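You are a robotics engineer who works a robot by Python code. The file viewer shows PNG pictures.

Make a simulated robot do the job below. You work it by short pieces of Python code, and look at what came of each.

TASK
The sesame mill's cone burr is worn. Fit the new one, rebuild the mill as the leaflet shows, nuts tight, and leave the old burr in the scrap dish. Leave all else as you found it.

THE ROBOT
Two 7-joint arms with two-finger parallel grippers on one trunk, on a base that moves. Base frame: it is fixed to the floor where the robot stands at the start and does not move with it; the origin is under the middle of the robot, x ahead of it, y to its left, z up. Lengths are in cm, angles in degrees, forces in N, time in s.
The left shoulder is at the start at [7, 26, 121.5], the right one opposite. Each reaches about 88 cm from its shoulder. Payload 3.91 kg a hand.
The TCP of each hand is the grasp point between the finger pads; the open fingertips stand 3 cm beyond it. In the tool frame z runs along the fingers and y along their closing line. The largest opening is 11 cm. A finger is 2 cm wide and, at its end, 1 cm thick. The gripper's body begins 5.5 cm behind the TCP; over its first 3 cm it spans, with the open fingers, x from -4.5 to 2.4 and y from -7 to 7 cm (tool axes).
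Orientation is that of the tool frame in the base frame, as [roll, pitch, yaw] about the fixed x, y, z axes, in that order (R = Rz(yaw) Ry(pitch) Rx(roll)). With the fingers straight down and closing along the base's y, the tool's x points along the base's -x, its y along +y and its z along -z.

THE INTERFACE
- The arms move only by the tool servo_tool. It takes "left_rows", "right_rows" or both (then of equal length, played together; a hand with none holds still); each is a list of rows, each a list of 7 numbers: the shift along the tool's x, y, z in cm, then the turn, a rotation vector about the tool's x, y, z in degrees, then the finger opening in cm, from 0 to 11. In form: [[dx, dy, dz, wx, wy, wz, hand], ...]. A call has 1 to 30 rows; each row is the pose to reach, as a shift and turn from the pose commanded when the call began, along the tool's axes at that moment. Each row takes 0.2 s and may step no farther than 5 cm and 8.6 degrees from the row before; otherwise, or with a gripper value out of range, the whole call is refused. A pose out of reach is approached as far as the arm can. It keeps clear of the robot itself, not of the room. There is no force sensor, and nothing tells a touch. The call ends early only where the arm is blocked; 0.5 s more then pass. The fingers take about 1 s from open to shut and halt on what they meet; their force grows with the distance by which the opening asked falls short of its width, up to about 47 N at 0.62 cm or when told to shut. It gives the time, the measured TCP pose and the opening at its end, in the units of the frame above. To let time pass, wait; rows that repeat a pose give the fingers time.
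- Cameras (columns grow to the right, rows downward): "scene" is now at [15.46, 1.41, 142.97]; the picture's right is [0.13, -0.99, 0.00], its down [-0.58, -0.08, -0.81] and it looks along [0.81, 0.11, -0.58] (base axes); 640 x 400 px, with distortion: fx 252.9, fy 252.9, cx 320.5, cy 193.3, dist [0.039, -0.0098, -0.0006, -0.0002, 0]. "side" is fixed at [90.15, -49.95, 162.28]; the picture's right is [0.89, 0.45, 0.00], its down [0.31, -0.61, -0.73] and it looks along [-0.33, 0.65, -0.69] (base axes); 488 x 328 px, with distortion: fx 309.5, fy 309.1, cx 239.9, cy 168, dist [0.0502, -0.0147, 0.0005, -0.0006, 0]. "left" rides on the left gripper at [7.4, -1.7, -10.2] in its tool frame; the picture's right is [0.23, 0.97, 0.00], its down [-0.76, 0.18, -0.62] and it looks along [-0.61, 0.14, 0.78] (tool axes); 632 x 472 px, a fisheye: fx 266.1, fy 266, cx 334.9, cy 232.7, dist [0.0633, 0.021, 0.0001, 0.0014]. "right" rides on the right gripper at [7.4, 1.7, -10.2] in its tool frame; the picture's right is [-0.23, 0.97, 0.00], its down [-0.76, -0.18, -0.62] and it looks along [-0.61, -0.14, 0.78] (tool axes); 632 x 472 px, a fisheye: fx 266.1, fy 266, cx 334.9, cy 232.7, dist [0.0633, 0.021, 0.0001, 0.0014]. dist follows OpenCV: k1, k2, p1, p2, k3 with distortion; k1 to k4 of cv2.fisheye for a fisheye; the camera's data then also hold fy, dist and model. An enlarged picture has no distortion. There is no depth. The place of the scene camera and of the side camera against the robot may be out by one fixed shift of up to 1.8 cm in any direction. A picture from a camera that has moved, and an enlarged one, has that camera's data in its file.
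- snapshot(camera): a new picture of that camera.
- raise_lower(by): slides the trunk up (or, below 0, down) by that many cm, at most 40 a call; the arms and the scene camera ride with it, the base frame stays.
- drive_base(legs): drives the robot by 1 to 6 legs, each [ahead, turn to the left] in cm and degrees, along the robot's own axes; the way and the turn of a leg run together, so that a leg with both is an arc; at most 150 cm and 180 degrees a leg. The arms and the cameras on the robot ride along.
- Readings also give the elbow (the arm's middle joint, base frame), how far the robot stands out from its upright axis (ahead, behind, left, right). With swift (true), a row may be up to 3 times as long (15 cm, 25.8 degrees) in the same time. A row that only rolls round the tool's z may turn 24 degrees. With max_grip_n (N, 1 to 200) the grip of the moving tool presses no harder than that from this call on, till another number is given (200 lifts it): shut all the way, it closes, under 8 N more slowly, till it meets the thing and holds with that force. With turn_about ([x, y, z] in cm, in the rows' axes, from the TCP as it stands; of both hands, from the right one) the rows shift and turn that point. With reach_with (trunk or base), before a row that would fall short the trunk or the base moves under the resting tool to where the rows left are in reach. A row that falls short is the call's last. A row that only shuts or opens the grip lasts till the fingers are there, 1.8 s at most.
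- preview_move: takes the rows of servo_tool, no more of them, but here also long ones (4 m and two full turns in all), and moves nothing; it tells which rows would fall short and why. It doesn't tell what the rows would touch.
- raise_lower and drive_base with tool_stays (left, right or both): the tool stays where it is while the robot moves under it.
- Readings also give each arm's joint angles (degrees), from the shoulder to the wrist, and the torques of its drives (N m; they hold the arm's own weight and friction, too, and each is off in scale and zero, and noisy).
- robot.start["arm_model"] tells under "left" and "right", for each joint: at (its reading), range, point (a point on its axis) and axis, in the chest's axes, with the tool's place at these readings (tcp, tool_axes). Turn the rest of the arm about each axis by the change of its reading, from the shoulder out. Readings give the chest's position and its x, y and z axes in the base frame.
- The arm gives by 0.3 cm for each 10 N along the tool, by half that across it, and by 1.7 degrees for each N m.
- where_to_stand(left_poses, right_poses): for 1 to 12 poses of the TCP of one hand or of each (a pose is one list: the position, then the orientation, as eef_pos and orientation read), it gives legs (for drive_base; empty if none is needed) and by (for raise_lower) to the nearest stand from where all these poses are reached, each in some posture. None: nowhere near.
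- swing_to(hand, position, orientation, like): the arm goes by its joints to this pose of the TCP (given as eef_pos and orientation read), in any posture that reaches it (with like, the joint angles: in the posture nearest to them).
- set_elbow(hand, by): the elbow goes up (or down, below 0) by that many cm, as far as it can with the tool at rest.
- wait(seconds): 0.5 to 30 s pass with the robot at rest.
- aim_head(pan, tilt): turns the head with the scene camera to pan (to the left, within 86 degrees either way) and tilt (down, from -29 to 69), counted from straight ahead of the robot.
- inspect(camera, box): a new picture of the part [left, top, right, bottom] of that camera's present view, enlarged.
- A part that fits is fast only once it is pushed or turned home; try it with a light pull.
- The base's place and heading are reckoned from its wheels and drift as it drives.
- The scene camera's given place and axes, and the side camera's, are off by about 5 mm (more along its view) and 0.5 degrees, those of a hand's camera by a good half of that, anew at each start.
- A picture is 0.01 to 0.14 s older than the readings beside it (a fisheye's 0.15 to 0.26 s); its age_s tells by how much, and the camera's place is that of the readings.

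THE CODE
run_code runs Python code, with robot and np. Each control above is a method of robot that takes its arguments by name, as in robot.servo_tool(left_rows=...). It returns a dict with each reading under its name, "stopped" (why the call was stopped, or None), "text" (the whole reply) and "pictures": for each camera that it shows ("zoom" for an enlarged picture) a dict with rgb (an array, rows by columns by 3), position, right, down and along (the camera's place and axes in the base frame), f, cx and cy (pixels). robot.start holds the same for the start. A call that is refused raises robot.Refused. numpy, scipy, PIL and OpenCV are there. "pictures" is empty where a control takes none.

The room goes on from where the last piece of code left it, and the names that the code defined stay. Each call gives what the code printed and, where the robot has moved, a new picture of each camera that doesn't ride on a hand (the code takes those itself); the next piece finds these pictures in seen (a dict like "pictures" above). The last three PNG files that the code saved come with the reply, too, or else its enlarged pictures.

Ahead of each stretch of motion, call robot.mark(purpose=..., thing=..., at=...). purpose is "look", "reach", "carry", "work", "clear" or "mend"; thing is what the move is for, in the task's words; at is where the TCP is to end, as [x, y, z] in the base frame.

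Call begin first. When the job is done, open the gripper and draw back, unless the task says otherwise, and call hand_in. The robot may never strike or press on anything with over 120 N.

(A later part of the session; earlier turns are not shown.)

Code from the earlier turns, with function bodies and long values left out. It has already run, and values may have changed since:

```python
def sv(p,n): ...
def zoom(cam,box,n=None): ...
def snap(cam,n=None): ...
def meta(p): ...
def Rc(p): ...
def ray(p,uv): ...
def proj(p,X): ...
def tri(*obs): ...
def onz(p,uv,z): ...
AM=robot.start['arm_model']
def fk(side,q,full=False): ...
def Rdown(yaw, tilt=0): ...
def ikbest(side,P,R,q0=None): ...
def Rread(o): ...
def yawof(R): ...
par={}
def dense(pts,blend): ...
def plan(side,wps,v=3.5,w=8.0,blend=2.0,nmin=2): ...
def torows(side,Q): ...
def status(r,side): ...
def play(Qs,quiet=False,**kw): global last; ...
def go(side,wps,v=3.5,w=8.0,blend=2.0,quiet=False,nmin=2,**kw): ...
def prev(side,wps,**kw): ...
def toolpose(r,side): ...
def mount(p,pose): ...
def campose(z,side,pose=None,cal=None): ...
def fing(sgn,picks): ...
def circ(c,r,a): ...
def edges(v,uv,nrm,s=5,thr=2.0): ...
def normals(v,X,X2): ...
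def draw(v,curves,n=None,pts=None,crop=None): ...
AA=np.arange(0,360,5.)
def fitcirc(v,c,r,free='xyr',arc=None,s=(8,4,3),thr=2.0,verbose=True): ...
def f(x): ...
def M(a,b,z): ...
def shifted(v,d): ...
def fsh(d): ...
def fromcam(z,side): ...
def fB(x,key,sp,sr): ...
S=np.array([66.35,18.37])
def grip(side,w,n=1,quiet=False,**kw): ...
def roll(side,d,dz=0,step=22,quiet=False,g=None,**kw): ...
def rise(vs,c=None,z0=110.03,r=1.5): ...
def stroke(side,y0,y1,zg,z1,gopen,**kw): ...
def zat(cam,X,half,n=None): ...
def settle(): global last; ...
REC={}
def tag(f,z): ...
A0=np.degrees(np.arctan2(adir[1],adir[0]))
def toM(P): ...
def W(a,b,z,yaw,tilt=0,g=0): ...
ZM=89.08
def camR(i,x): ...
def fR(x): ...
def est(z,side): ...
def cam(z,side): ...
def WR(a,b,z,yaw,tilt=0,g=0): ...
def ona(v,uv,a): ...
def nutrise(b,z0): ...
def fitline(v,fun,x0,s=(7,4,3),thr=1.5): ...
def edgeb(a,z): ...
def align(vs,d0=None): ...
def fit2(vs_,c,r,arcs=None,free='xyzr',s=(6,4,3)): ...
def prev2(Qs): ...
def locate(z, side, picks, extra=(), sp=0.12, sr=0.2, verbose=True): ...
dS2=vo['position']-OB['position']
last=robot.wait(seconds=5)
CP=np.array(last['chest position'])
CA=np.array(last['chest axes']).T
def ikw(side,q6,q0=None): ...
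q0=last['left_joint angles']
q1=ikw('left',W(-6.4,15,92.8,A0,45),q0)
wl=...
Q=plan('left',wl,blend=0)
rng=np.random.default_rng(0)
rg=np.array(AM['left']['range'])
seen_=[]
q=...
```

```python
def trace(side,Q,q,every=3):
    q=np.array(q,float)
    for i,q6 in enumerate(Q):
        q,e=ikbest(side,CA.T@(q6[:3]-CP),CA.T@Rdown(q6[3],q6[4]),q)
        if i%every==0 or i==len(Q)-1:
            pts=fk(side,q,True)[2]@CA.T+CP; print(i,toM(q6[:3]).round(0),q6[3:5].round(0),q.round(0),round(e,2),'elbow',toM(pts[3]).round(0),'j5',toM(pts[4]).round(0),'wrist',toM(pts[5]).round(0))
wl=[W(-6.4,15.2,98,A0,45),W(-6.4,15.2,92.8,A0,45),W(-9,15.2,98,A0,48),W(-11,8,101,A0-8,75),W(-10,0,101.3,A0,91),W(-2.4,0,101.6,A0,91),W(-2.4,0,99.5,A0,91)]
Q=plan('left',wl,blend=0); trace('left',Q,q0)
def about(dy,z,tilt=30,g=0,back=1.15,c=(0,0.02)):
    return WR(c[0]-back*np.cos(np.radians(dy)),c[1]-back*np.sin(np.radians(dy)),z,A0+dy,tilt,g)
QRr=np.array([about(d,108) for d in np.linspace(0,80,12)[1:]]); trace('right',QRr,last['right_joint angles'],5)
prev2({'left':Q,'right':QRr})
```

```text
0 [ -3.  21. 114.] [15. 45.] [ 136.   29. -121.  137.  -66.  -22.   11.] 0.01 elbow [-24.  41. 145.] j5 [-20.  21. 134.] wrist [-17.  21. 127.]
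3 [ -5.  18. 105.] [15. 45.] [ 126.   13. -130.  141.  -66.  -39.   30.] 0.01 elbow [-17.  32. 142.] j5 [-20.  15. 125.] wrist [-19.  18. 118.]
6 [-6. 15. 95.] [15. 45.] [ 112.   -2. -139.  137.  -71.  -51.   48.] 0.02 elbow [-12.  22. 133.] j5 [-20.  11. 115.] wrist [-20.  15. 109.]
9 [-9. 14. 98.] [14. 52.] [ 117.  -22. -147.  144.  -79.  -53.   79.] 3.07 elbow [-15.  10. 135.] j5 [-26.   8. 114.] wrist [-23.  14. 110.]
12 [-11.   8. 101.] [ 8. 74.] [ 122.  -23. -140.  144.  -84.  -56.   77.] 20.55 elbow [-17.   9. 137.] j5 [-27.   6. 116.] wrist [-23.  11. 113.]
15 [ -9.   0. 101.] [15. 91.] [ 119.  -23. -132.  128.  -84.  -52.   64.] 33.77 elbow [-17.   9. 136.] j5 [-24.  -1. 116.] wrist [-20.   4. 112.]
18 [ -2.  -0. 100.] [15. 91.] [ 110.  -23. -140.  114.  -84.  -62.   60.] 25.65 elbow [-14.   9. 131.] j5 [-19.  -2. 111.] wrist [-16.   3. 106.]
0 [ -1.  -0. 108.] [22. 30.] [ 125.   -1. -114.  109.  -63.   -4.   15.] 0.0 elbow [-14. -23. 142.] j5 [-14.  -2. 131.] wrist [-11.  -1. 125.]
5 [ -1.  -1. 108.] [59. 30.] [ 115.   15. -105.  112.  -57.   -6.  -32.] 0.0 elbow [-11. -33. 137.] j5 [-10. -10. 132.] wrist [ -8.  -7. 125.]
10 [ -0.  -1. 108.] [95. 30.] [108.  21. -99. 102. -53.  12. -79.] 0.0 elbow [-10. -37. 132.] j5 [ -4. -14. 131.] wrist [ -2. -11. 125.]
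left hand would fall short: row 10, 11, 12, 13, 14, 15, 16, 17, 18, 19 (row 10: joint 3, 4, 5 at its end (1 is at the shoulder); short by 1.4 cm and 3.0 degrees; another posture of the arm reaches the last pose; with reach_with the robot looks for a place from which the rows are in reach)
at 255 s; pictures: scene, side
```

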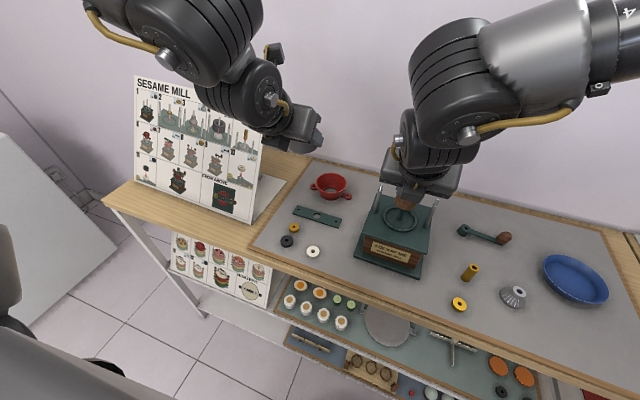

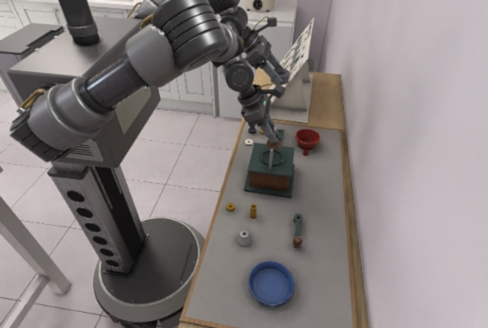

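```python
def lev(dy,back,z,tilt=91,g=3.2,lat=0):
    c,s_=np.cos(np.radians(dy)),np.sin(np.radians(dy)); return W(-back*c-lat*s_,-back*s_+lat*c,z,A0+dy,tilt,g)
for dy in (0,-20,-35):
  for back in (2.4,10):
    q6=lev(dy,back,101.6); seen_=[]
    for k in range(14):
        q,e=ikbest('left',CA.T@(q6[:3]-CP),CA.T@Rdown(*q6[3:5]),rng.uniform(rg[:,0],rg[:,1]))
        if e<.3 and not any(np.abs(q-s_).max()<8 for s_ in seen_):
            seen_.append(q); pts=fk('left',q,True)[2]@CA.T+CP; print(dy,back,q.round(0),'elbow',toM(pts[3]).round(0),'j5',toM(pts[4]).round(0))
for dy in (-25,-35):
    wl=[W(-6.4,15.2,98,A0,45),W(-6.4,15.2,92.8,A0,45),W(-7.5,15.2,98,A0,45),W(-5,13,102,A0-35,60),lev(dy,11,101.3),lev(dy,2.4,101.6),lev(dy,2.4,99.5)]
    Q=plan('left',wl,blend=0); prev2({'left':Q,'right':QRr})
trace('left',Q,q0,2)
```

```text
0 2.4 [ 11. -11. -57. 116.  63. -23. 146.] elbow [-39.  15.  86.] j5 [-28.  -2.  99.]
0 10 [ -2. -13. -62. 126.  63. -16. 136.] elbow [-47.  13.  85.] j5 [-36.  -1. 100.]
-20 2.4 [ 18.   8. -59. 123.  44. -38. 172.] elbow [-35.  28.  86.] j5 [-26.   9.  96.]
-20 2.4 [  89.    5. -121.  123.  -58. -108.   -5.] elbow [-10.  27. 119.] j5 [-18.   7. 109.]
-20 10 [  4.   8. -56. 136.  43. -37. 159.] elbow [-44.  27.  84.] j5 [-34.  10.  97.]
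-35 2.4 [  31.   25.  -66.  123.   24.  -36. -155.] elbow [-29.  39.  92.] j5 [-21.  17.  97.]
-35 2.4 [ 101.   -8. -143.  122.  -72. -110.   34.] elbow [-11.  19. 126.] j5 [-18.   7. 107.]
-35 10 [  11.   26.  -47.  135.   11.  -36. -161.] elbow [-40.  39.  87.] j5 [-28.  21.  97.]
left hand would fall short: row 18, 19, 20, 21, 22 (row 18: joint 7 at its end (1 is at the shoulder); short by 0.7 cm and 2.0 degrees; another posture of the arm reaches the last pose; with reach_with the robot looks for a place from which the rows are in reach)
every row is in reach
0 [ -3.  21. 114.] [15. 45.] [ 136.   29. -121.  137.  -66.  -22.   11.] 0.01 elbow [-23.  41. 145.] j5 [-20.  21. 134.] wrist [-17.  21. 127.]
2 [ -4.  19. 108.] [15. 45.] [ 129.   19. -127.  140.  -65.  -33.   24.] 0.01 elbow [-19.  36. 143.] j5 [-20.  17. 129.] wrist [-18.  19. 121.]
4 [ -6.  17. 102.] [15. 45.] [ 122.    6. -133.  140.  -67.  -43.   38.] 0.01 elbow [-15.  28. 140.] j5 [-20.  13. 122.] wrist [-19.  17. 115.]
6 [-6. 15. 95.] [15. 45.] [ 112.   -2. -139.  137.  -71.  -51.   48.] 0.02 elbow [-12.  22. 133.] j5 [-20.  11. 115.] wrist [-20.  15. 109.]
8 [-7. 15. 97.] [15. 45.] [ 116.   -5. -139.  140.  -71.  -50.   52.] 0.02 elbow [-13.  21. 136.] j5 [-22.  11. 116.] wrist [-21.  15. 110.]
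10 [-7. 14. 99.] [ 3. 50.] [ 116.    5. -137.  142.  -66.  -60.   32.] 0.02 elbow [-13.  27. 136.] j5 [-21.  14. 118.] wrist [-21.  17. 112.]
12 [ -6.  14. 101.] [-11.  56.] [  94.   39. -105.  141.  -50.  -59.  -36.] 0.01 elbow [-18.  47. 123.] j5 [-18.  24. 118.] wrist [-20.  20. 112.]
14 [ -6.  12. 102.] [-20.  66.] [ 64.  49. -79. 139. -25. -54. -86.] 0.01 elbow [-24.  52. 110.] j5 [-20.  29. 112.] wrist [-20.  22. 110.]
16 [ -8.   8. 102.] [-20.  81.] [  19.   34.  -47.  139.    0.  -49. -142.] 0.01 elbow [-36.  44.  91.] j5 [-26.  25. 101.] wrist [-23.  19. 105.]
18 [ -7.   5. 101.] [-20.  91.] [  16.   27.  -53.  133.   17.  -36. -160.] 0.0 elbow [-37.  40.  89.] j5 [-27.  21.  97.] wrist [-23.  16. 101.]
20 [ -2.   1. 101.] [-20.  91.] [  30.   25.  -65.  123.   24.  -36. -155.] 0.0 elbow [-30.  39.  91.] j5 [-22.  17.  97.] wrist [-18.  12. 101.]
21 [ -2.   1. 100.] [-20.  91.] [  28.   25.  -65.  121.   24.  -33. -156.] 0.0 elbow [-31.  39.  91.] j5 [-22.  17.  95.] wrist [-18.  12.  99.]
at 255 s; pictures: scene, side
```

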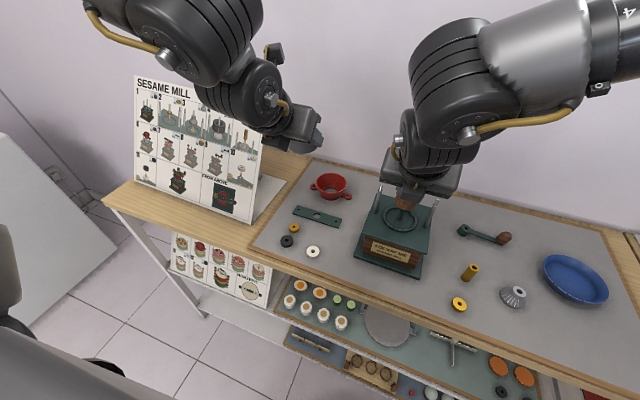

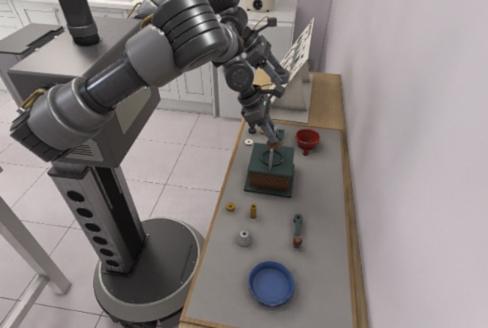

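```python
REC['ring']['place']=W(-6.4,15.2,ZM+3.7,A0,45)
QL=plan('left',[W(-6.4,15.4,99,A0,45),REC['ring']['place']],v=[3.5,1.4],blend=2)
n=len(QL); u=np.cumsum(np.r_[.5,np.ones(n-2),.5]); u/=u[-1]
QRr=np.array([about(50*k,108+1.6*k) for k in u]); print(n)
assert prev2({'left':QL,'right':QRr})
robot.mark(purpose='carry',thing='ring burr',at=list(REC['ring']['place'][:3]))
play({'left':QL,'right':QRr}); settle()
a=zat('left',M(-4.8,15.2,ZM+3),120,'a.png'); REC['ring']['placed']=a
b=zat('right',M(0,0,105),120,'b.png')
zat('scene',M(0,0,101),36,'c.png');
```

```text
11
every row is in reach
left t 258.0 pos [56.2  31.21 92.96] err [ 0.   -0.16  0.18] rot err [ 0.09 -0.08 -0.09] grip 5.99 stopped None
   q [106.5, -2.0, -138.7, 134.2, -75.7, -54.1, 49.7] tau [18.82, 2.47, 5.13, 0.24, -1.11, -0.71, 0.12]
right t 258.0 pos [ 65.9   17.3  109.62] err [ 0.01  0.05 -0.04] rot err [-0.05  0.12 -0.15] grip 2.16 stopped None
   q [122.6, 14.3, -113.8, 111.2, -45.3, 0.8, -37.2] tau [19.47, 0.61, 7.76, -4.07, 1.1, -0.88, 0.03]
at 259 s; pictures: scene, side, a.png, b.png, c.png
```

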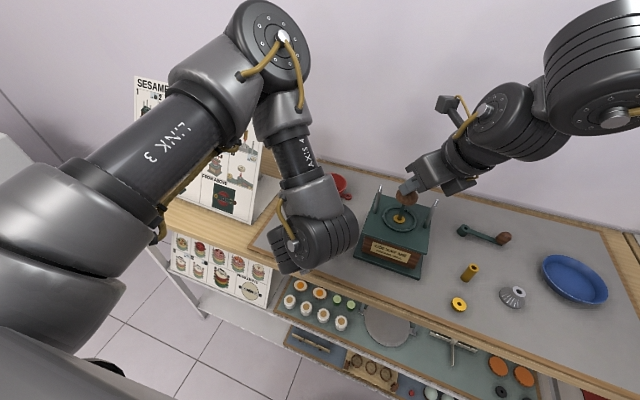

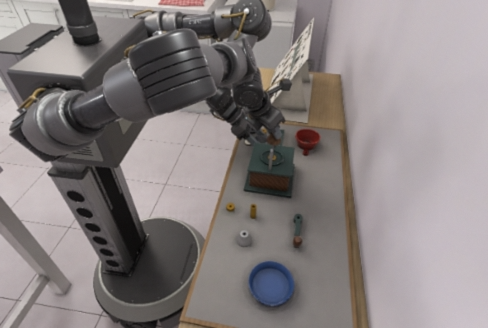

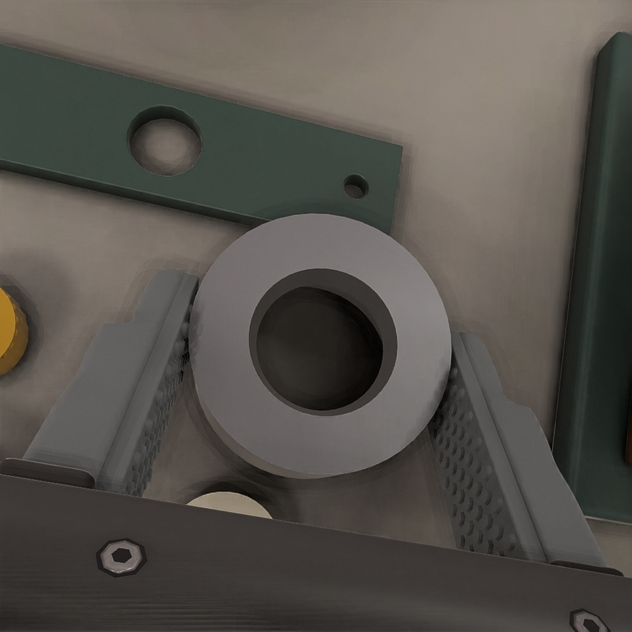

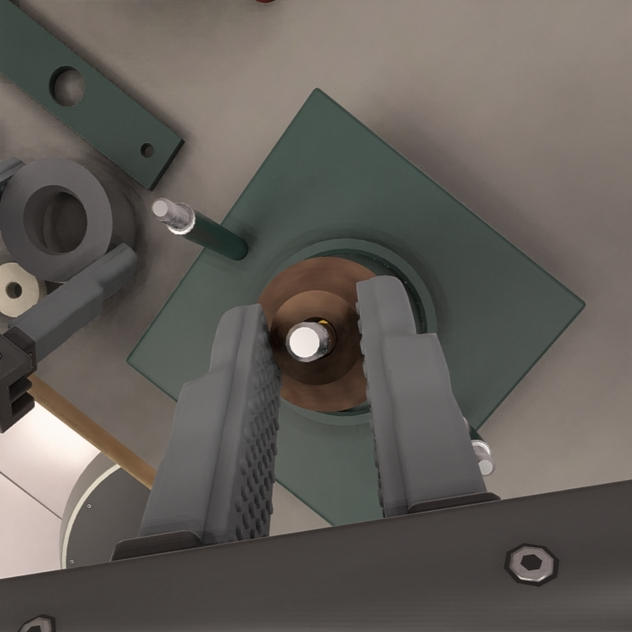

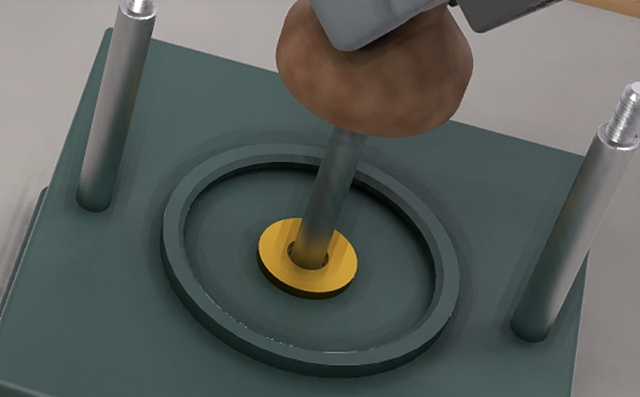

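```python
WS=zat('scene',M(0,0,99.5),32); v=shifted(WS,dS2)
wsh,_=fitcirc(v,[*S,97.7],1.2,free='xyr'); print(toM(wsh))
DSH=zat('scene',M(3,-35,91),60); v=shifted(DSH,dS2)
c0=onz(v,(365,170),91.5); print(toM(c0))
dr,_=fitcirc(v,c0,5.9,free='xyr',s=(15,8,4)); print(toM(dr))
draw(v,[circ(dr[:3],dr[3],AA)],'a.png')
robot.mark(purpose='carry',thing='old burr',at=list(M(2,-35,95)))
def at_(c,dy,z,tilt=30,g=0,back=1.15): return about(dy,z,tilt,g,back,c)
dc=toM(dr)[:2]
wr=[about(50,118.5),at_((1.5,-20),40,116),at_(dc,30,104),at_(dc,30,98.5)]
assert prev2({'right':plan('right',wr)})
go('right',wr,v=[2,4.3,4.3,2.2],blend=1.8); settle()
a=zat('right',M(*dc,91),130,'b.png'); WS2=zat('scene',M(0,0,103),48,'c.png')
```

```text
circ [66.51 18.48 97.7   1.21] n 66 good 66 of 72 med 0.21
[ 0.18  0.06 97.7 ]
[  3.63 -35.65  91.5 ]
circ [ 79.22 -14.99  91.5    5.52] n 51 good 32 of 72 med 0.99
[  3.7  -35.56  91.5 ]
every row is in reach
right t 263.0 pos [ 78.53 -15.9   98.48] err [ 0.09 -0.   -0.08] rot err [ 0.18  0.18 -0.15] grip 2.16 stopped None
   q [112.5, 61.5, -122.2, 113.0, -46.8, -6.2, -68.2] tau [16.54, -6.3, 9.05, -0.92, 1.21, -0.13, -0.01]
at 264 s; pictures: scene, side, a.png, b.png, c.png
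```

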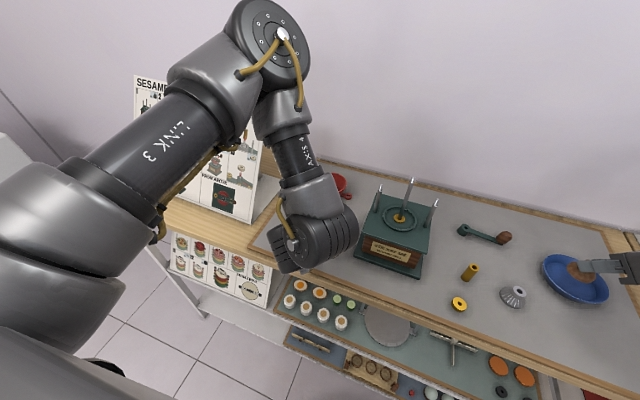

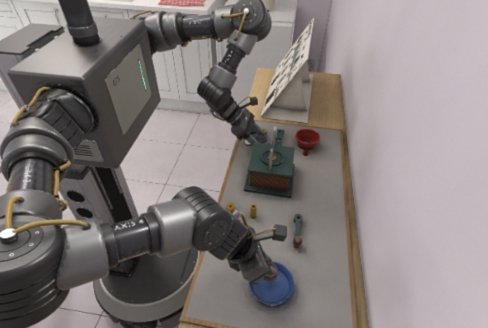

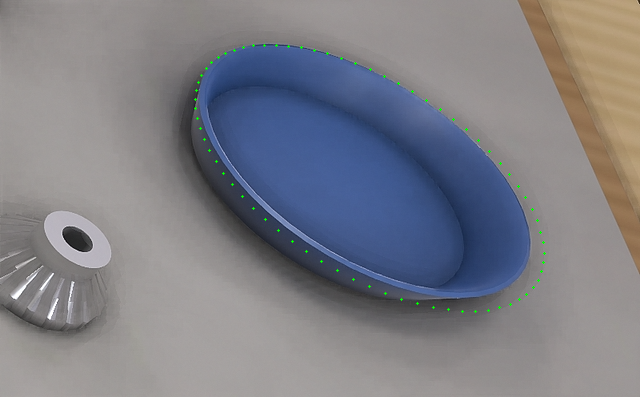

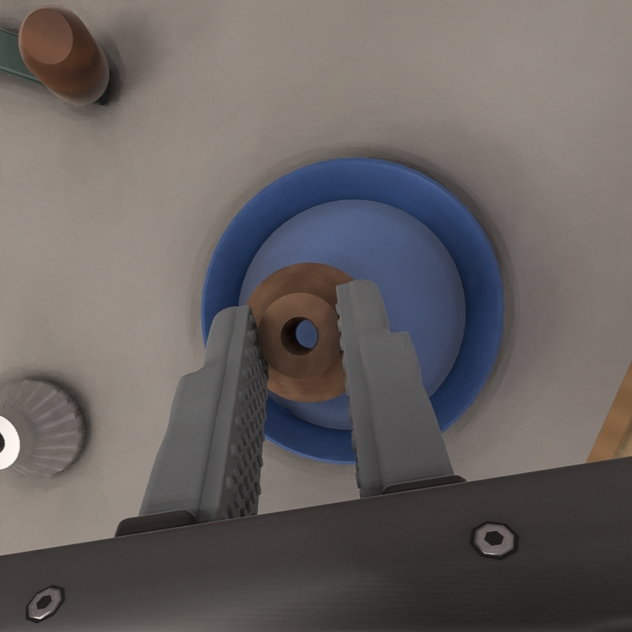

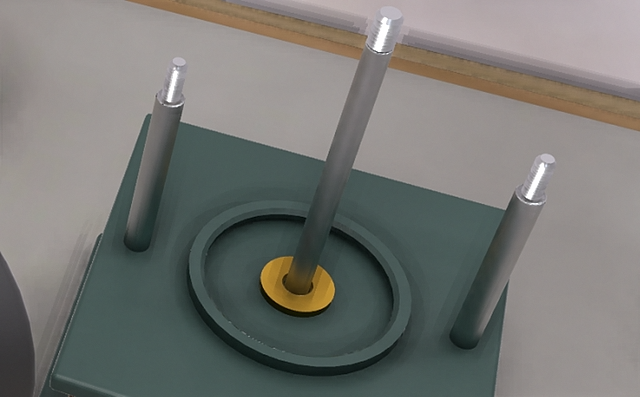

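```python
v=cam(a,'right'); c0=onz(v,(352,315),ZM+.3); print(toM(c0))
fl,_=fitcirc(v,c0,4.2,free='xyr',s=(14,8,4)); print(toM(fl))
dc=toM(fl)[:2]
go('right',[at_(dc,30,96.2),at_(dc,30,ZM+0.28+5.42)],v=[1.5,1.0],blend=0.7); settle()
a=zat('right',M(*dc,91),130,'a.png')
b=zat('right',M(-3.7,-24.7,91.5),60,'b.png')
```

```text
[  4.81 -36.47  89.38]
circ [ 80.37 -15.53  89.38   4.36] n 63 good 56 of 72 med 0.19
[  4.66 -36.39  89.38]
right t 265.0 pos [ 79.48 -16.34  94.87] err [-0.11  0.1   0.03] rot err [ 0.18  0.18 -0.15] grip 2.16 stopped None
   q [106.9, 61.2, -122.7, 109.5, -42.0, -7.6, -72.4] tau [16.59, -3.82, 8.72, -0.23, 1.36, -0.2, -0.06]
at 266 s; pictures: scene, side, a.png, b.png
```

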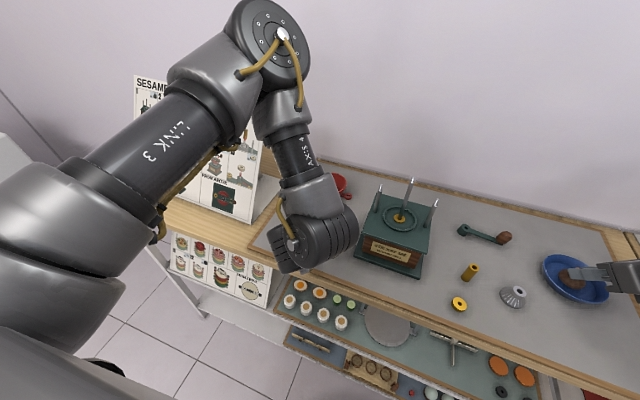

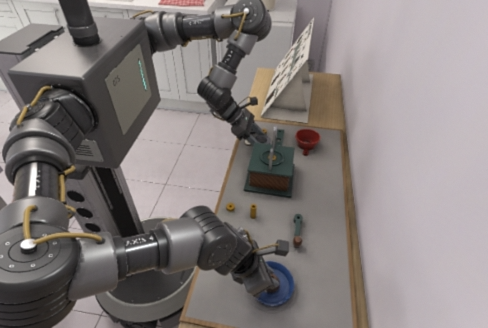

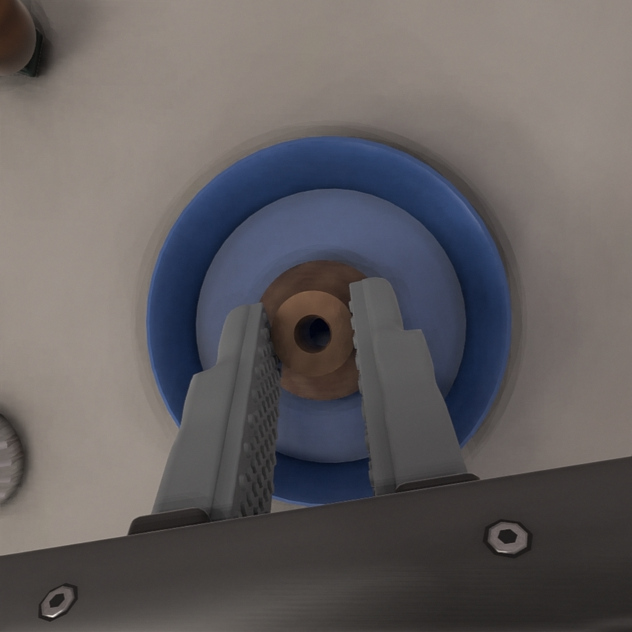

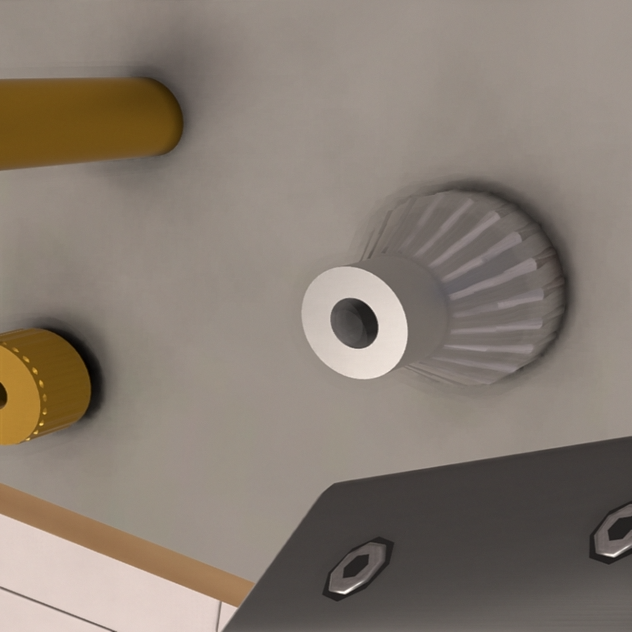

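```python
v=cam(b,'right'); c0=onz(v,(355,322),92.35)
n1,_=fitcirc(v,c0,1.1,free='xyz'); print(toM(n1)); n2,_=fitcirc(v,c0,1.1,free='xyr'); print(toM(n2))
nc=toM(n2)[:2]
robot.mark(purpose='clear',thing='old burr',at=list(M(dc[0]-3,dc[1],100)))
grip('right',3.6,quiet=True)
robot.mark(purpose='reach',thing='new burr',at=list(at_(nc,30,94.5)[:3]))
go('right',[at_(dc,30,100,g=3.6,back=3),at_(nc,30,100.5,g=3.6,back=3),at_(nc,30,97.2,g=3.5,back=1.8)],v=[2.2,3.5,1.8],blend=2.2); settle()
b=zat('right',M(*nc,92),70,'a.png'); v=cam(b,'right')
n1,_=fitcirc(v,M(*nc,92.35),1.1,free='xy',s=(14,6,3));n1,_=fitcirc(v,n1[:3],1.1,free='xyz'); print(toM(n1))
zat('scene',M(0,-31,91),70,'b.png');
```

```text
circ [69.05 -6.84 91.66  1.1 ] n 72 good 72 of 72 med 0.02
[ -3.99 -25.04  91.66]
circ [69.62 -7.29 92.35  1.05] n 72 good 72 of 72 med 0.02
[ -3.55 -25.62  92.35]
right t 268.7 pos [68.3  -8.5  97.39] err [-0.08  0.15  0.13] rot err [ 0.01 -0.13 -0.25] grip 3.55 stopped None
   q [110.2, 52.5, -121.0, 133.9, -50.8, -24.0, -43.7] tau [15.68, -3.59, 6.61, -0.39, 0.74, -0.26, -0.05]
circ [69.71 -7.37 92.35  1.1 ] n 17 good 11 of 72 med 0.6
circ [69.76 -7.43 92.83  1.1 ] n 18 good 15 of 72 med 0.52
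[ -3.46 -25.79  92.83]
at 269 s; pictures: scene, side, a.png, b.png
```

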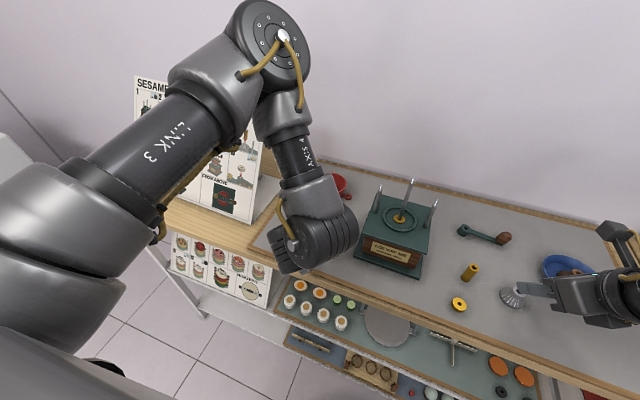

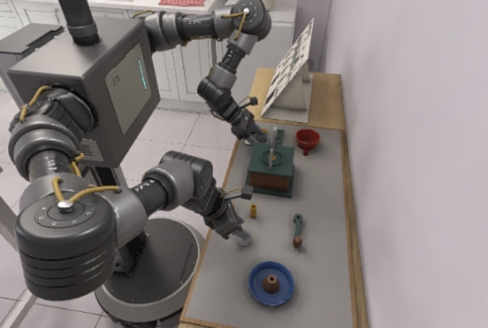

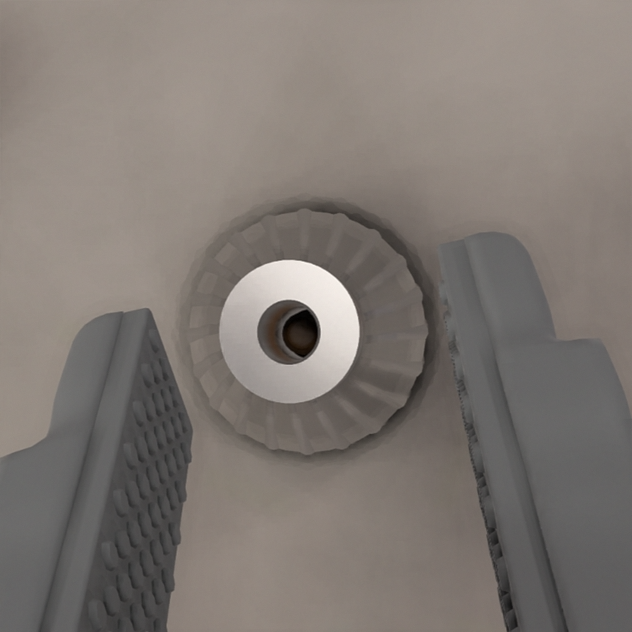

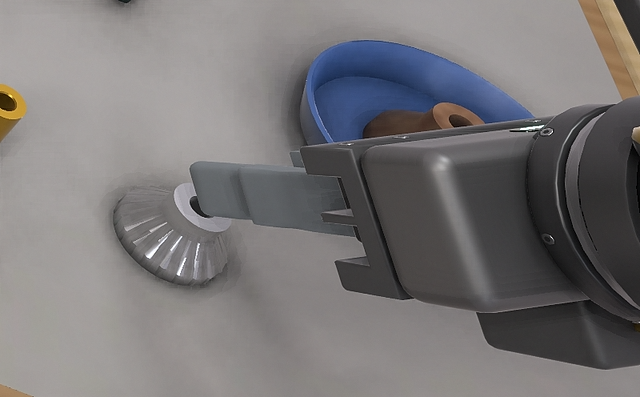

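```python
c0=onz(v,(289,331),92.2)
n1,_=fitcirc(v,c0,1.1,free='xyz'); print(toM(n1))
o,d=ray(v,(289,331)); 
P1=np.array([69.05,-6.84,91.66]); P2=np.array([69.62,-7.29,92.35]); d2=(P2-P1)/np.linalg.norm(P2-P1)
Am=2*np.eye(3)-np.outer(d,d)-np.outer(d2,d2); X=np.linalg.solve(Am,(np.eye(3)-np.outer(d,d))@o+(np.eye(3)-np.outer(d2,d2))@P1); print('tri',toM(X),np.linalg.norm(np.cross(X-o,d)))
bo,_=fitcirc(v,n1[:3],.5,free='xyr'); 
bs_,_=fitcirc(v,[*n1[:2],n1[2]-2.8],2.15,free='xyr',s=(10,6,4)); print(toM(bs_))
```

```text
circ [69.18 -6.91 91.71  1.1 ] n 72 good 72 of 72 med 0.02
[ -3.87 -25.14  91.71]
tri [ -3.87 -25.17  91.83] 0.01782844876884623
circ [69.18 -6.9  91.71  0.5 ] n 72 good 72 of 72 med 0.0
circ [69.16 -6.88 88.91  2.15] n 70 good 52 of 72 med 0.4
[ -3.89 -25.11  88.91]
at 269 s; pictures: none, as the robot has not moved
```

```python
z1=zat('right',M(-6,-16,91.5),70,'a.png'); v1=cam(z1,'right')
z2=zat('right',M(*dc,92),50,'b.png'); v2=cam(z2,'right')
print(proj(v1,M(-3,-16.5,93.85)),proj(v1,M(-10,-15,90.08)),proj(v2,M(*dc,92.6)))
zat('side',M(0,-30,91),45,'c.png');
```

```text
[[335.11 167.64]] [[313.28 494.12]] [[332.33 332.31]]
at 269 s; pictures: a.png, b.png, c.png
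```

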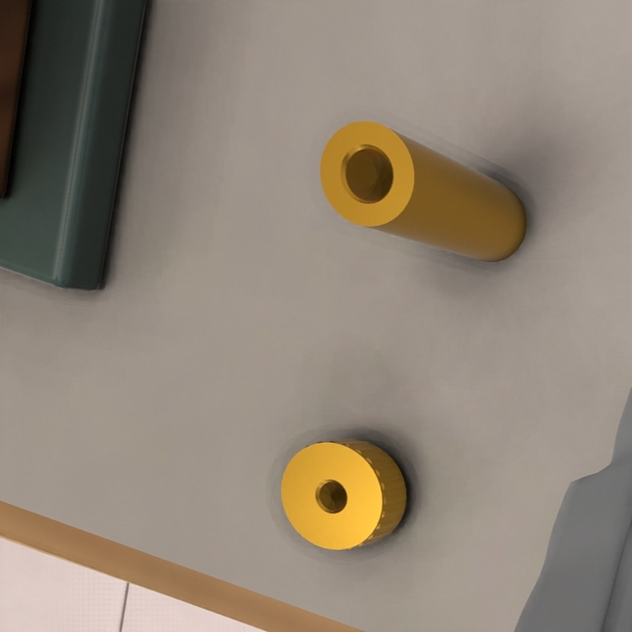

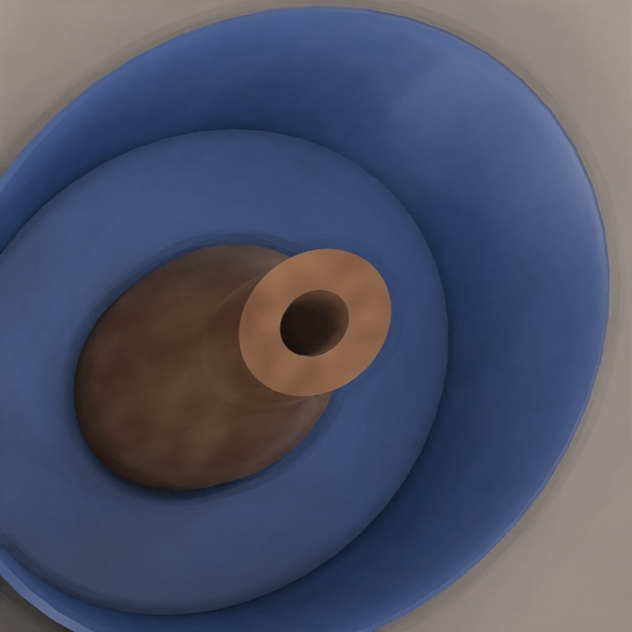

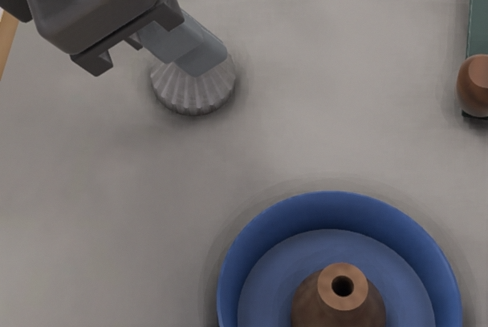

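```python
s1,_=fitcirc(v1,onz(v1,(367,174),93.6),.9,free='xyz'); print('sleeve',toM(s1))
az=np.degrees(np.arctan2(*(v1['position'][:2]-s1[:2])[::-1])); fitcirc(v1,[*s1[:2],s1[2]-4.8],.9,free='z',arc=[(az-60,az+60)],s=(10,5,3))
s2,_=fitcirc(v1,onz(v1,(331,496),89.9),1.25,free='xyz'); print('nut',toM(s2))
s3,_=fitcirc(v2,onz(v2,(315,322),92.3),1.1,free='xyz'); print('old',toM(s3))
az=np.degrees(np.arctan2(*(v2['position'][:2]-s3[:2])[::-1])); fitcirc(v2,[*s3[:2],s3[2]-3.2],2.1,free='zr',arc=[(az-80,az+80)],s=(14,6,3))
fitcirc(v2,[*s3[:2],89.0],4.4,free='xyz',s=(20,8,4))
```

```text
circ [67.88  1.59 93.12  0.9 ] n 72 good 72 of 72 med 0.12
sleeve [ -2.91 -16.59  93.12]
circ [67.88  1.59 88.37  0.9 ] n 30 good 30 of 30 med 0.22
circ [60.67  1.06 89.77  1.25] n 72 good 72 of 72 med 0.23
nut [-10.01 -15.23  89.76]
circ [ 80.6  -15.39  92.15   1.1 ] n 72 good 72 of 72 med 0.2
old [  4.93 -36.31  92.15]
circ [ 80.6  -15.39  88.95   2.1 ] n 40 good 40 of 40 med 0.22
circ [ 80.52 -15.44  89.06   4.4 ] n 56 good 51 of 72 med 0.28
at 269 s; pictures: none, as the robot has not moved
```

```python
ZM=88.7; nc=np.array([-3.88,-25.13])
go('right',[at_(nc,30,93.92,g=3.4,back=1.2)],v=1.3); settle()
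b=zat('right',M(*nc,92),70,'a.png'); v=cam(b,'right')
n1,_=fitcirc(v,M(*nc,91.85),1.1,free='xy',s=(14,6,3));n1,_=fitcirc(v,n1[:3],1.1,free='xyz'); print(toM(n1))
def upframe(z,side):
    # frame at the TCP, axes as the base's
    return campose(z,side,(np.zeros(3),est(z,side)[1]))
def rel(z,side,c,r,free='xyz',dy=0,**kw):
    v=upframe(z,side); x,_=fitcirc(v,c,r,free=free,verbose=False,**kw); return x
o=REC['old']['pre']; xo=rel(o,'right',[1.2,.3,-2.0],1.1,s=(12,6,3)); print('old rel',xo,np.hypot(*xo[:2]))
xn=rel(b,'right',n1[:3]-est(b,'right')[0],1.1); print('new rel',xn,np.hypot(*xn[:2]))
zat('side',M(*nc,92),25,'b.png');
```

```text
right t 270.4 pos [68.26 -7.87 93.9 ] err [-0.1  -0.03 -0.08] rot err [ 0.   0.  -0.2] grip 3.45 stopped None
   q [104.6, 50.8, -122.2, 131.8, -46.8, -28.8, -46.6] tau [15.39, -2.67, 7.08, 0.27, 0.82, -0.36, -0.1]
circ [69.31 -6.78 91.85  1.1 ] n 72 good 72 of 72 med 0.04
circ [69.31 -6.78 91.84  1.1 ] n 72 good 72 of 72 med 0.01
[ -3.72 -25.05  91.84]
old rel [ 1.2   0.24 -1.89  1.1 ] 1.221125758915296
new rel [ 0.97  0.97 -2.08  1.1 ] 1.3746531846624352
at 271 s; pictures: scene, side, a.png, b.png
```

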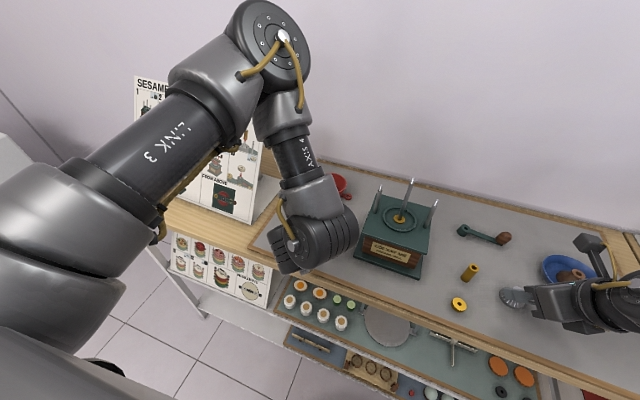

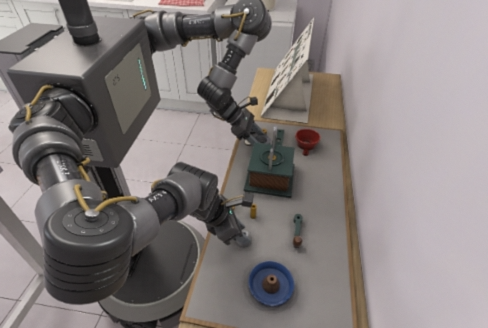

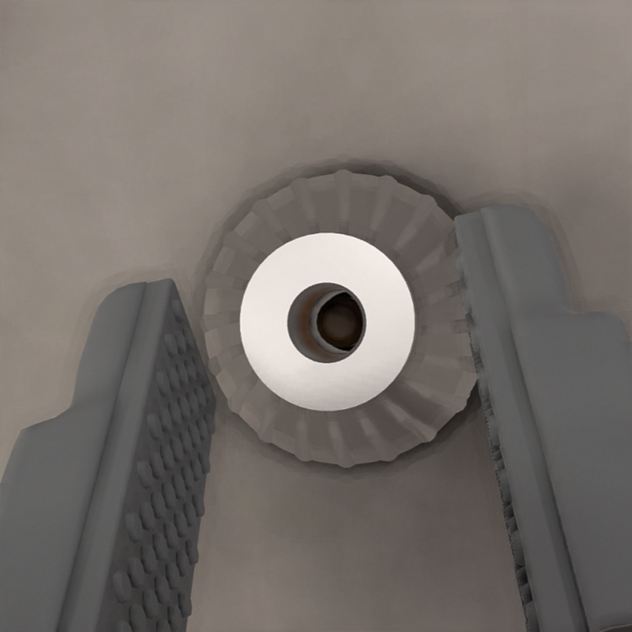

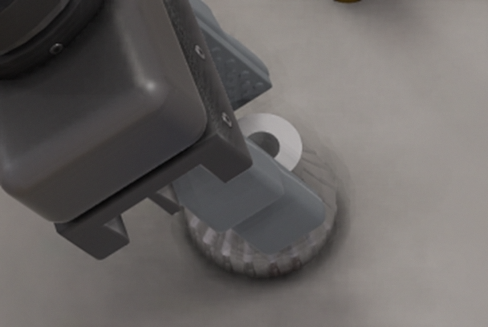

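```python
REC['new']=dict(pre=b)
go('right',[at_(nc,30,93.86,g=2.9,back=1.05)],nmin=1,quiet=True)
grip('right',0); settle()
b=zat('right',M(*nc,92),70,'a.png'); REC['new']['held']=b
xn=rel(b,'right',[.85,.85,-2.0],1.1,s=(14,6,3)); print('new rel',xn,np.hypot(*xn[:2]))
bk=float(np.hypot(*xn[:2])); hz=-xn[2]+3.22
robot.mark(purpose='carry',thing='new burr',at=list(about(30,97.7+hz,back=bk)[:3]))
wr=[at_(nc,30,102,back=bk),at_((-1.5,-12),30,117.5,back=bk),about(30,117.5,back=bk),about(30,109.71+0.6+hz,back=bk)]
assert prev2({'right':plan('right',wr)})
go('right',wr,v=[2.5,4.3,3.5,1.0],blend=2.0); settle()
a=zat('right',M(0,0,108),120,'b.png'); b=zat('right',M(0,0,113),45,'c.png')
```

```text
right t 272.8 pos [68.32 -7.76 93.99] err [-0.15 -0.02  0.07] rot err [-0.13  0.01 -0.25] grip 2.08 stopped None
   q [104.6, 50.6, -122.1, 131.4, -46.9, -28.4, -46.6] tau [14.87, -3.22, 6.55, -0.69, 0.92, -0.52, -0.14]
new rel [ 0.84  0.87 -2.08  1.1 ] 1.209639345855303
every row is in reach
right t 277.3 pos [ 65.59  17.36 115.69] err [ 0.07 -0.08  0.01] rot err [-0.07  0.07 -0.2 ] grip 2.08 stopped None
   q [128.7, 10.0, -106.7, 109.6, -59.4, 3.8, -13.9] tau [19.08, 2.96, 6.96, -4.46, 0.21, -0.62, 0.01]
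at 278 s; pictures: scene, side, a.png, b.png, c.png
```

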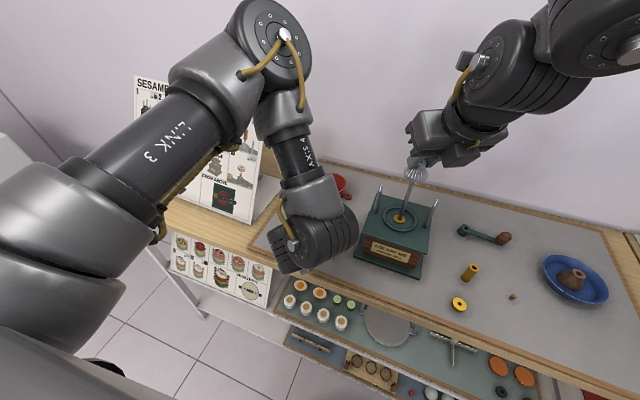

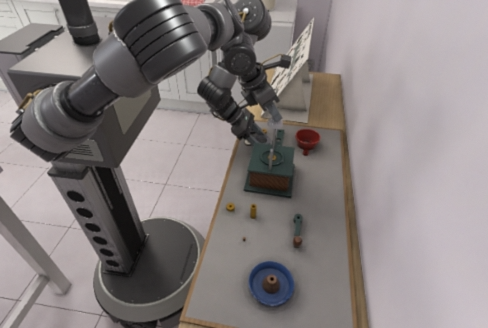

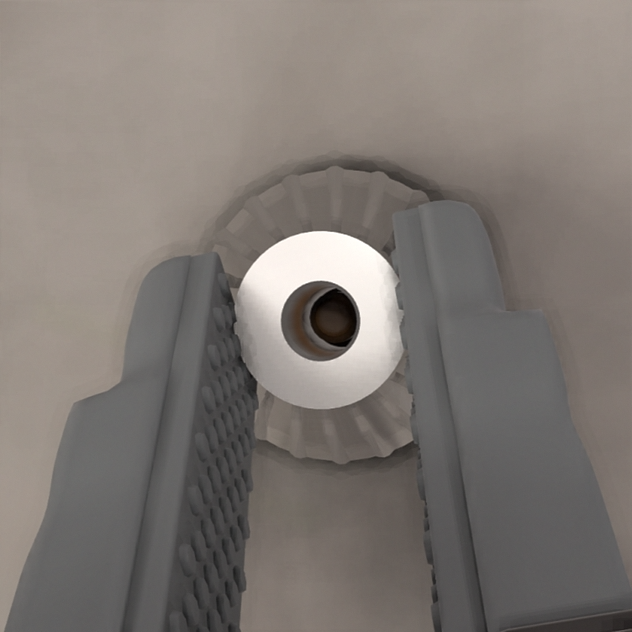

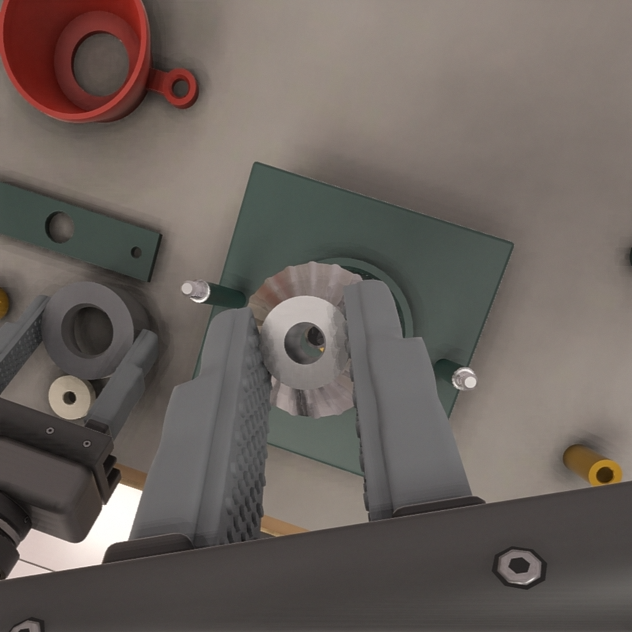

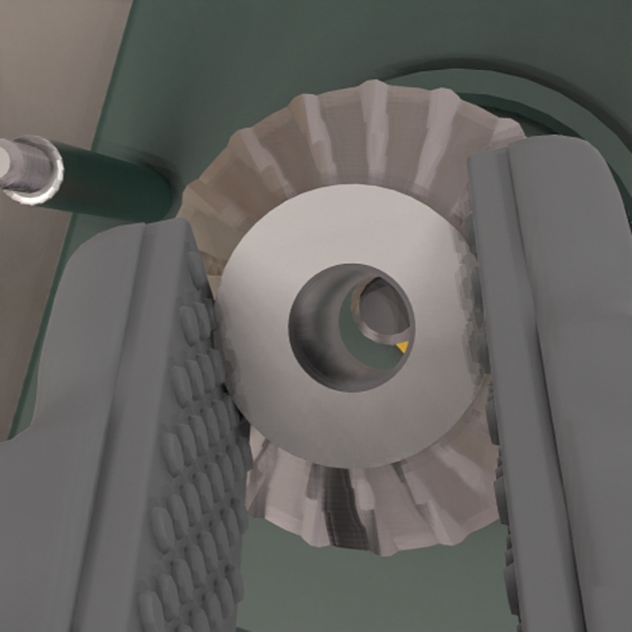

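```python
zat('scene',M(*nc,89.2),27,'a.png'); zat('side',M(*nc,89.2),20,'b.png'); zat('right',M(*nc,89.2),40,'c.png');
```

```text
at 278 s; pictures: a.png, b.png, c.png
```

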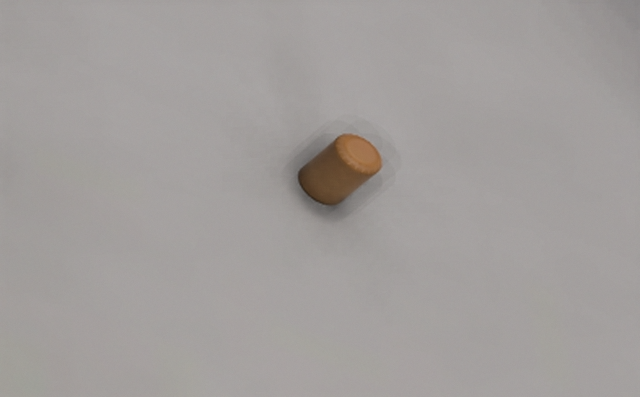

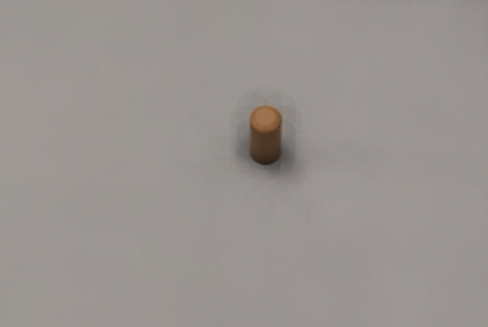

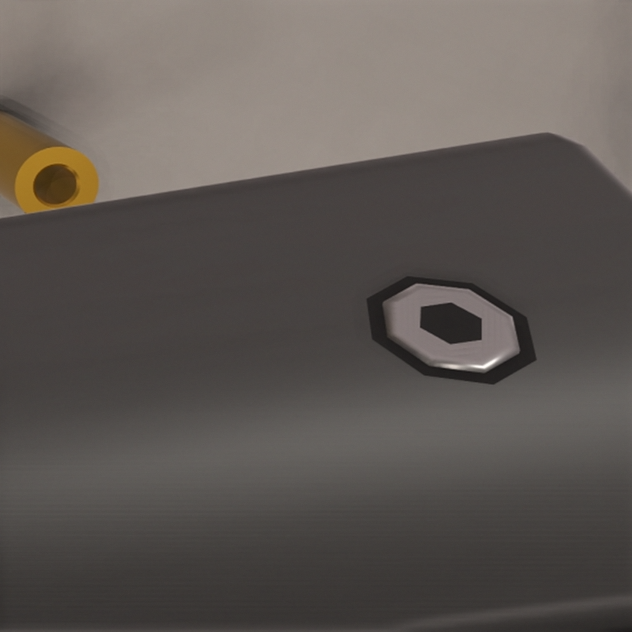

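```python
ps=locate(a,'right',dict(L=(186,289),R=(469,383),BL=(255,162),BR=(514,243)))
v=campose(b,'right',ps)
top,_=fitcirc(v,onz(v,(352,327),113.6),1.1,free='xyz',arc=None); print('top',toM(top))
bi,_=fitcirc(v,top[:3],.5,free='xy'); print('bore top',toM(bi))
lo,e=fitcirc(v,onz(v,(391,320),top[2]-3.1),.5,free='xy',s=(8,4,3),arc=[(A0+30+20,A0+30+160)]); print('bore low',toM(lo))
tp,_=fitcirc(v,onz(v,(387,305),109.71),.3,free='xy',s=(8,4,3),arc=[(A0+30+60,A0+30+220)]); print('tip',toM(tp))
draw(v,[circ(c[:3],c[3],AA) for c in (top,bi,lo,tp)],'a.png');
```

```text
hand off (a,b,z) [-0.08 -0.12  0.04] rot [-0.03  0.04 -0.3 ] res [ 0.2 -0.7  0.1  0.9 -0.4 -0.4  0.   1.1]
circ [ 66.29  18.25 113.56   1.1 ] n 67 good 57 of 72 med 0.22
top [ -0.09  -0.1  113.56]
circ [ 66.29  18.25 113.56   0.5 ] n 72 good 72 of 72 med 0.01
bore top [ -0.09  -0.1  113.56]
circ [ 66.32  18.22 110.46   0.5 ] n 34 good 26 of 35 med 0.69
bore low [ -0.06  -0.14 110.46]
circ [ 66.39  18.37 109.71   0.3 ] n 40 good 39 of 40 med 0.22
tip [  0.04  -0.01 109.71]
at 278 s; pictures: a.png
```

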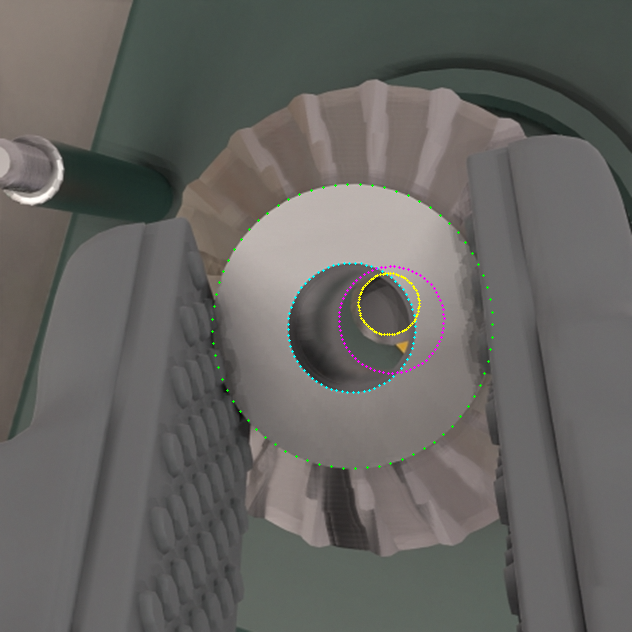

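```python
cc=(0.11,0.14)
go('right',[about(30,115.45,back=bk,c=cc),about(30,113.3,back=bk,c=cc)],v=[0.3,0.6],blend=0.1); settle()
b=zat('right',M(0,0,110),70,'a.png')
ez=last['right_eef_pos'][2]-par['right'][2]; print(ez)
if ez<0.3:
    go('right',[about(30,105,back=bk,c=cc),about(30,97.7+hz-0.05,back=bk,c=cc)],v=[1.6,0.7],blend=0.5); settle()
    b=zat('right',M(0,0,102),110,'b.png'); NBs=zat('scene',M(0,0,99.5),32,'c.png')
```

```text
right t 279.4 pos [ 65.65  17.49 113.35] err [ 0.05 -0.09 -0.01] rot err [-0.14  0.14 -0.2 ] grip 2.08 stopped None
   q [126.9, 9.4, -108.4, 110.6, -58.0, 0.9, -13.3] tau [18.96, 2.04, 6.86, -4.82, 0.32, -0.65, -0.06]
0.015187113407407082
right t 282.2 pos [ 65.49  17.63 103.22] err [-0.11  0.05  0.2 ] rot err [ 0.07 -0.07 -0.2 ] grip 2.08 stopped None
   q [116.0, 7.1, -114.0, 112.6, -54.9, -13.0, -12.8] tau [18.21, 1.42, 6.09, -2.22, 0.3, -0.11, 0.03]
at 283 s; pictures: scene, side, a.png, b.png, c.png
```

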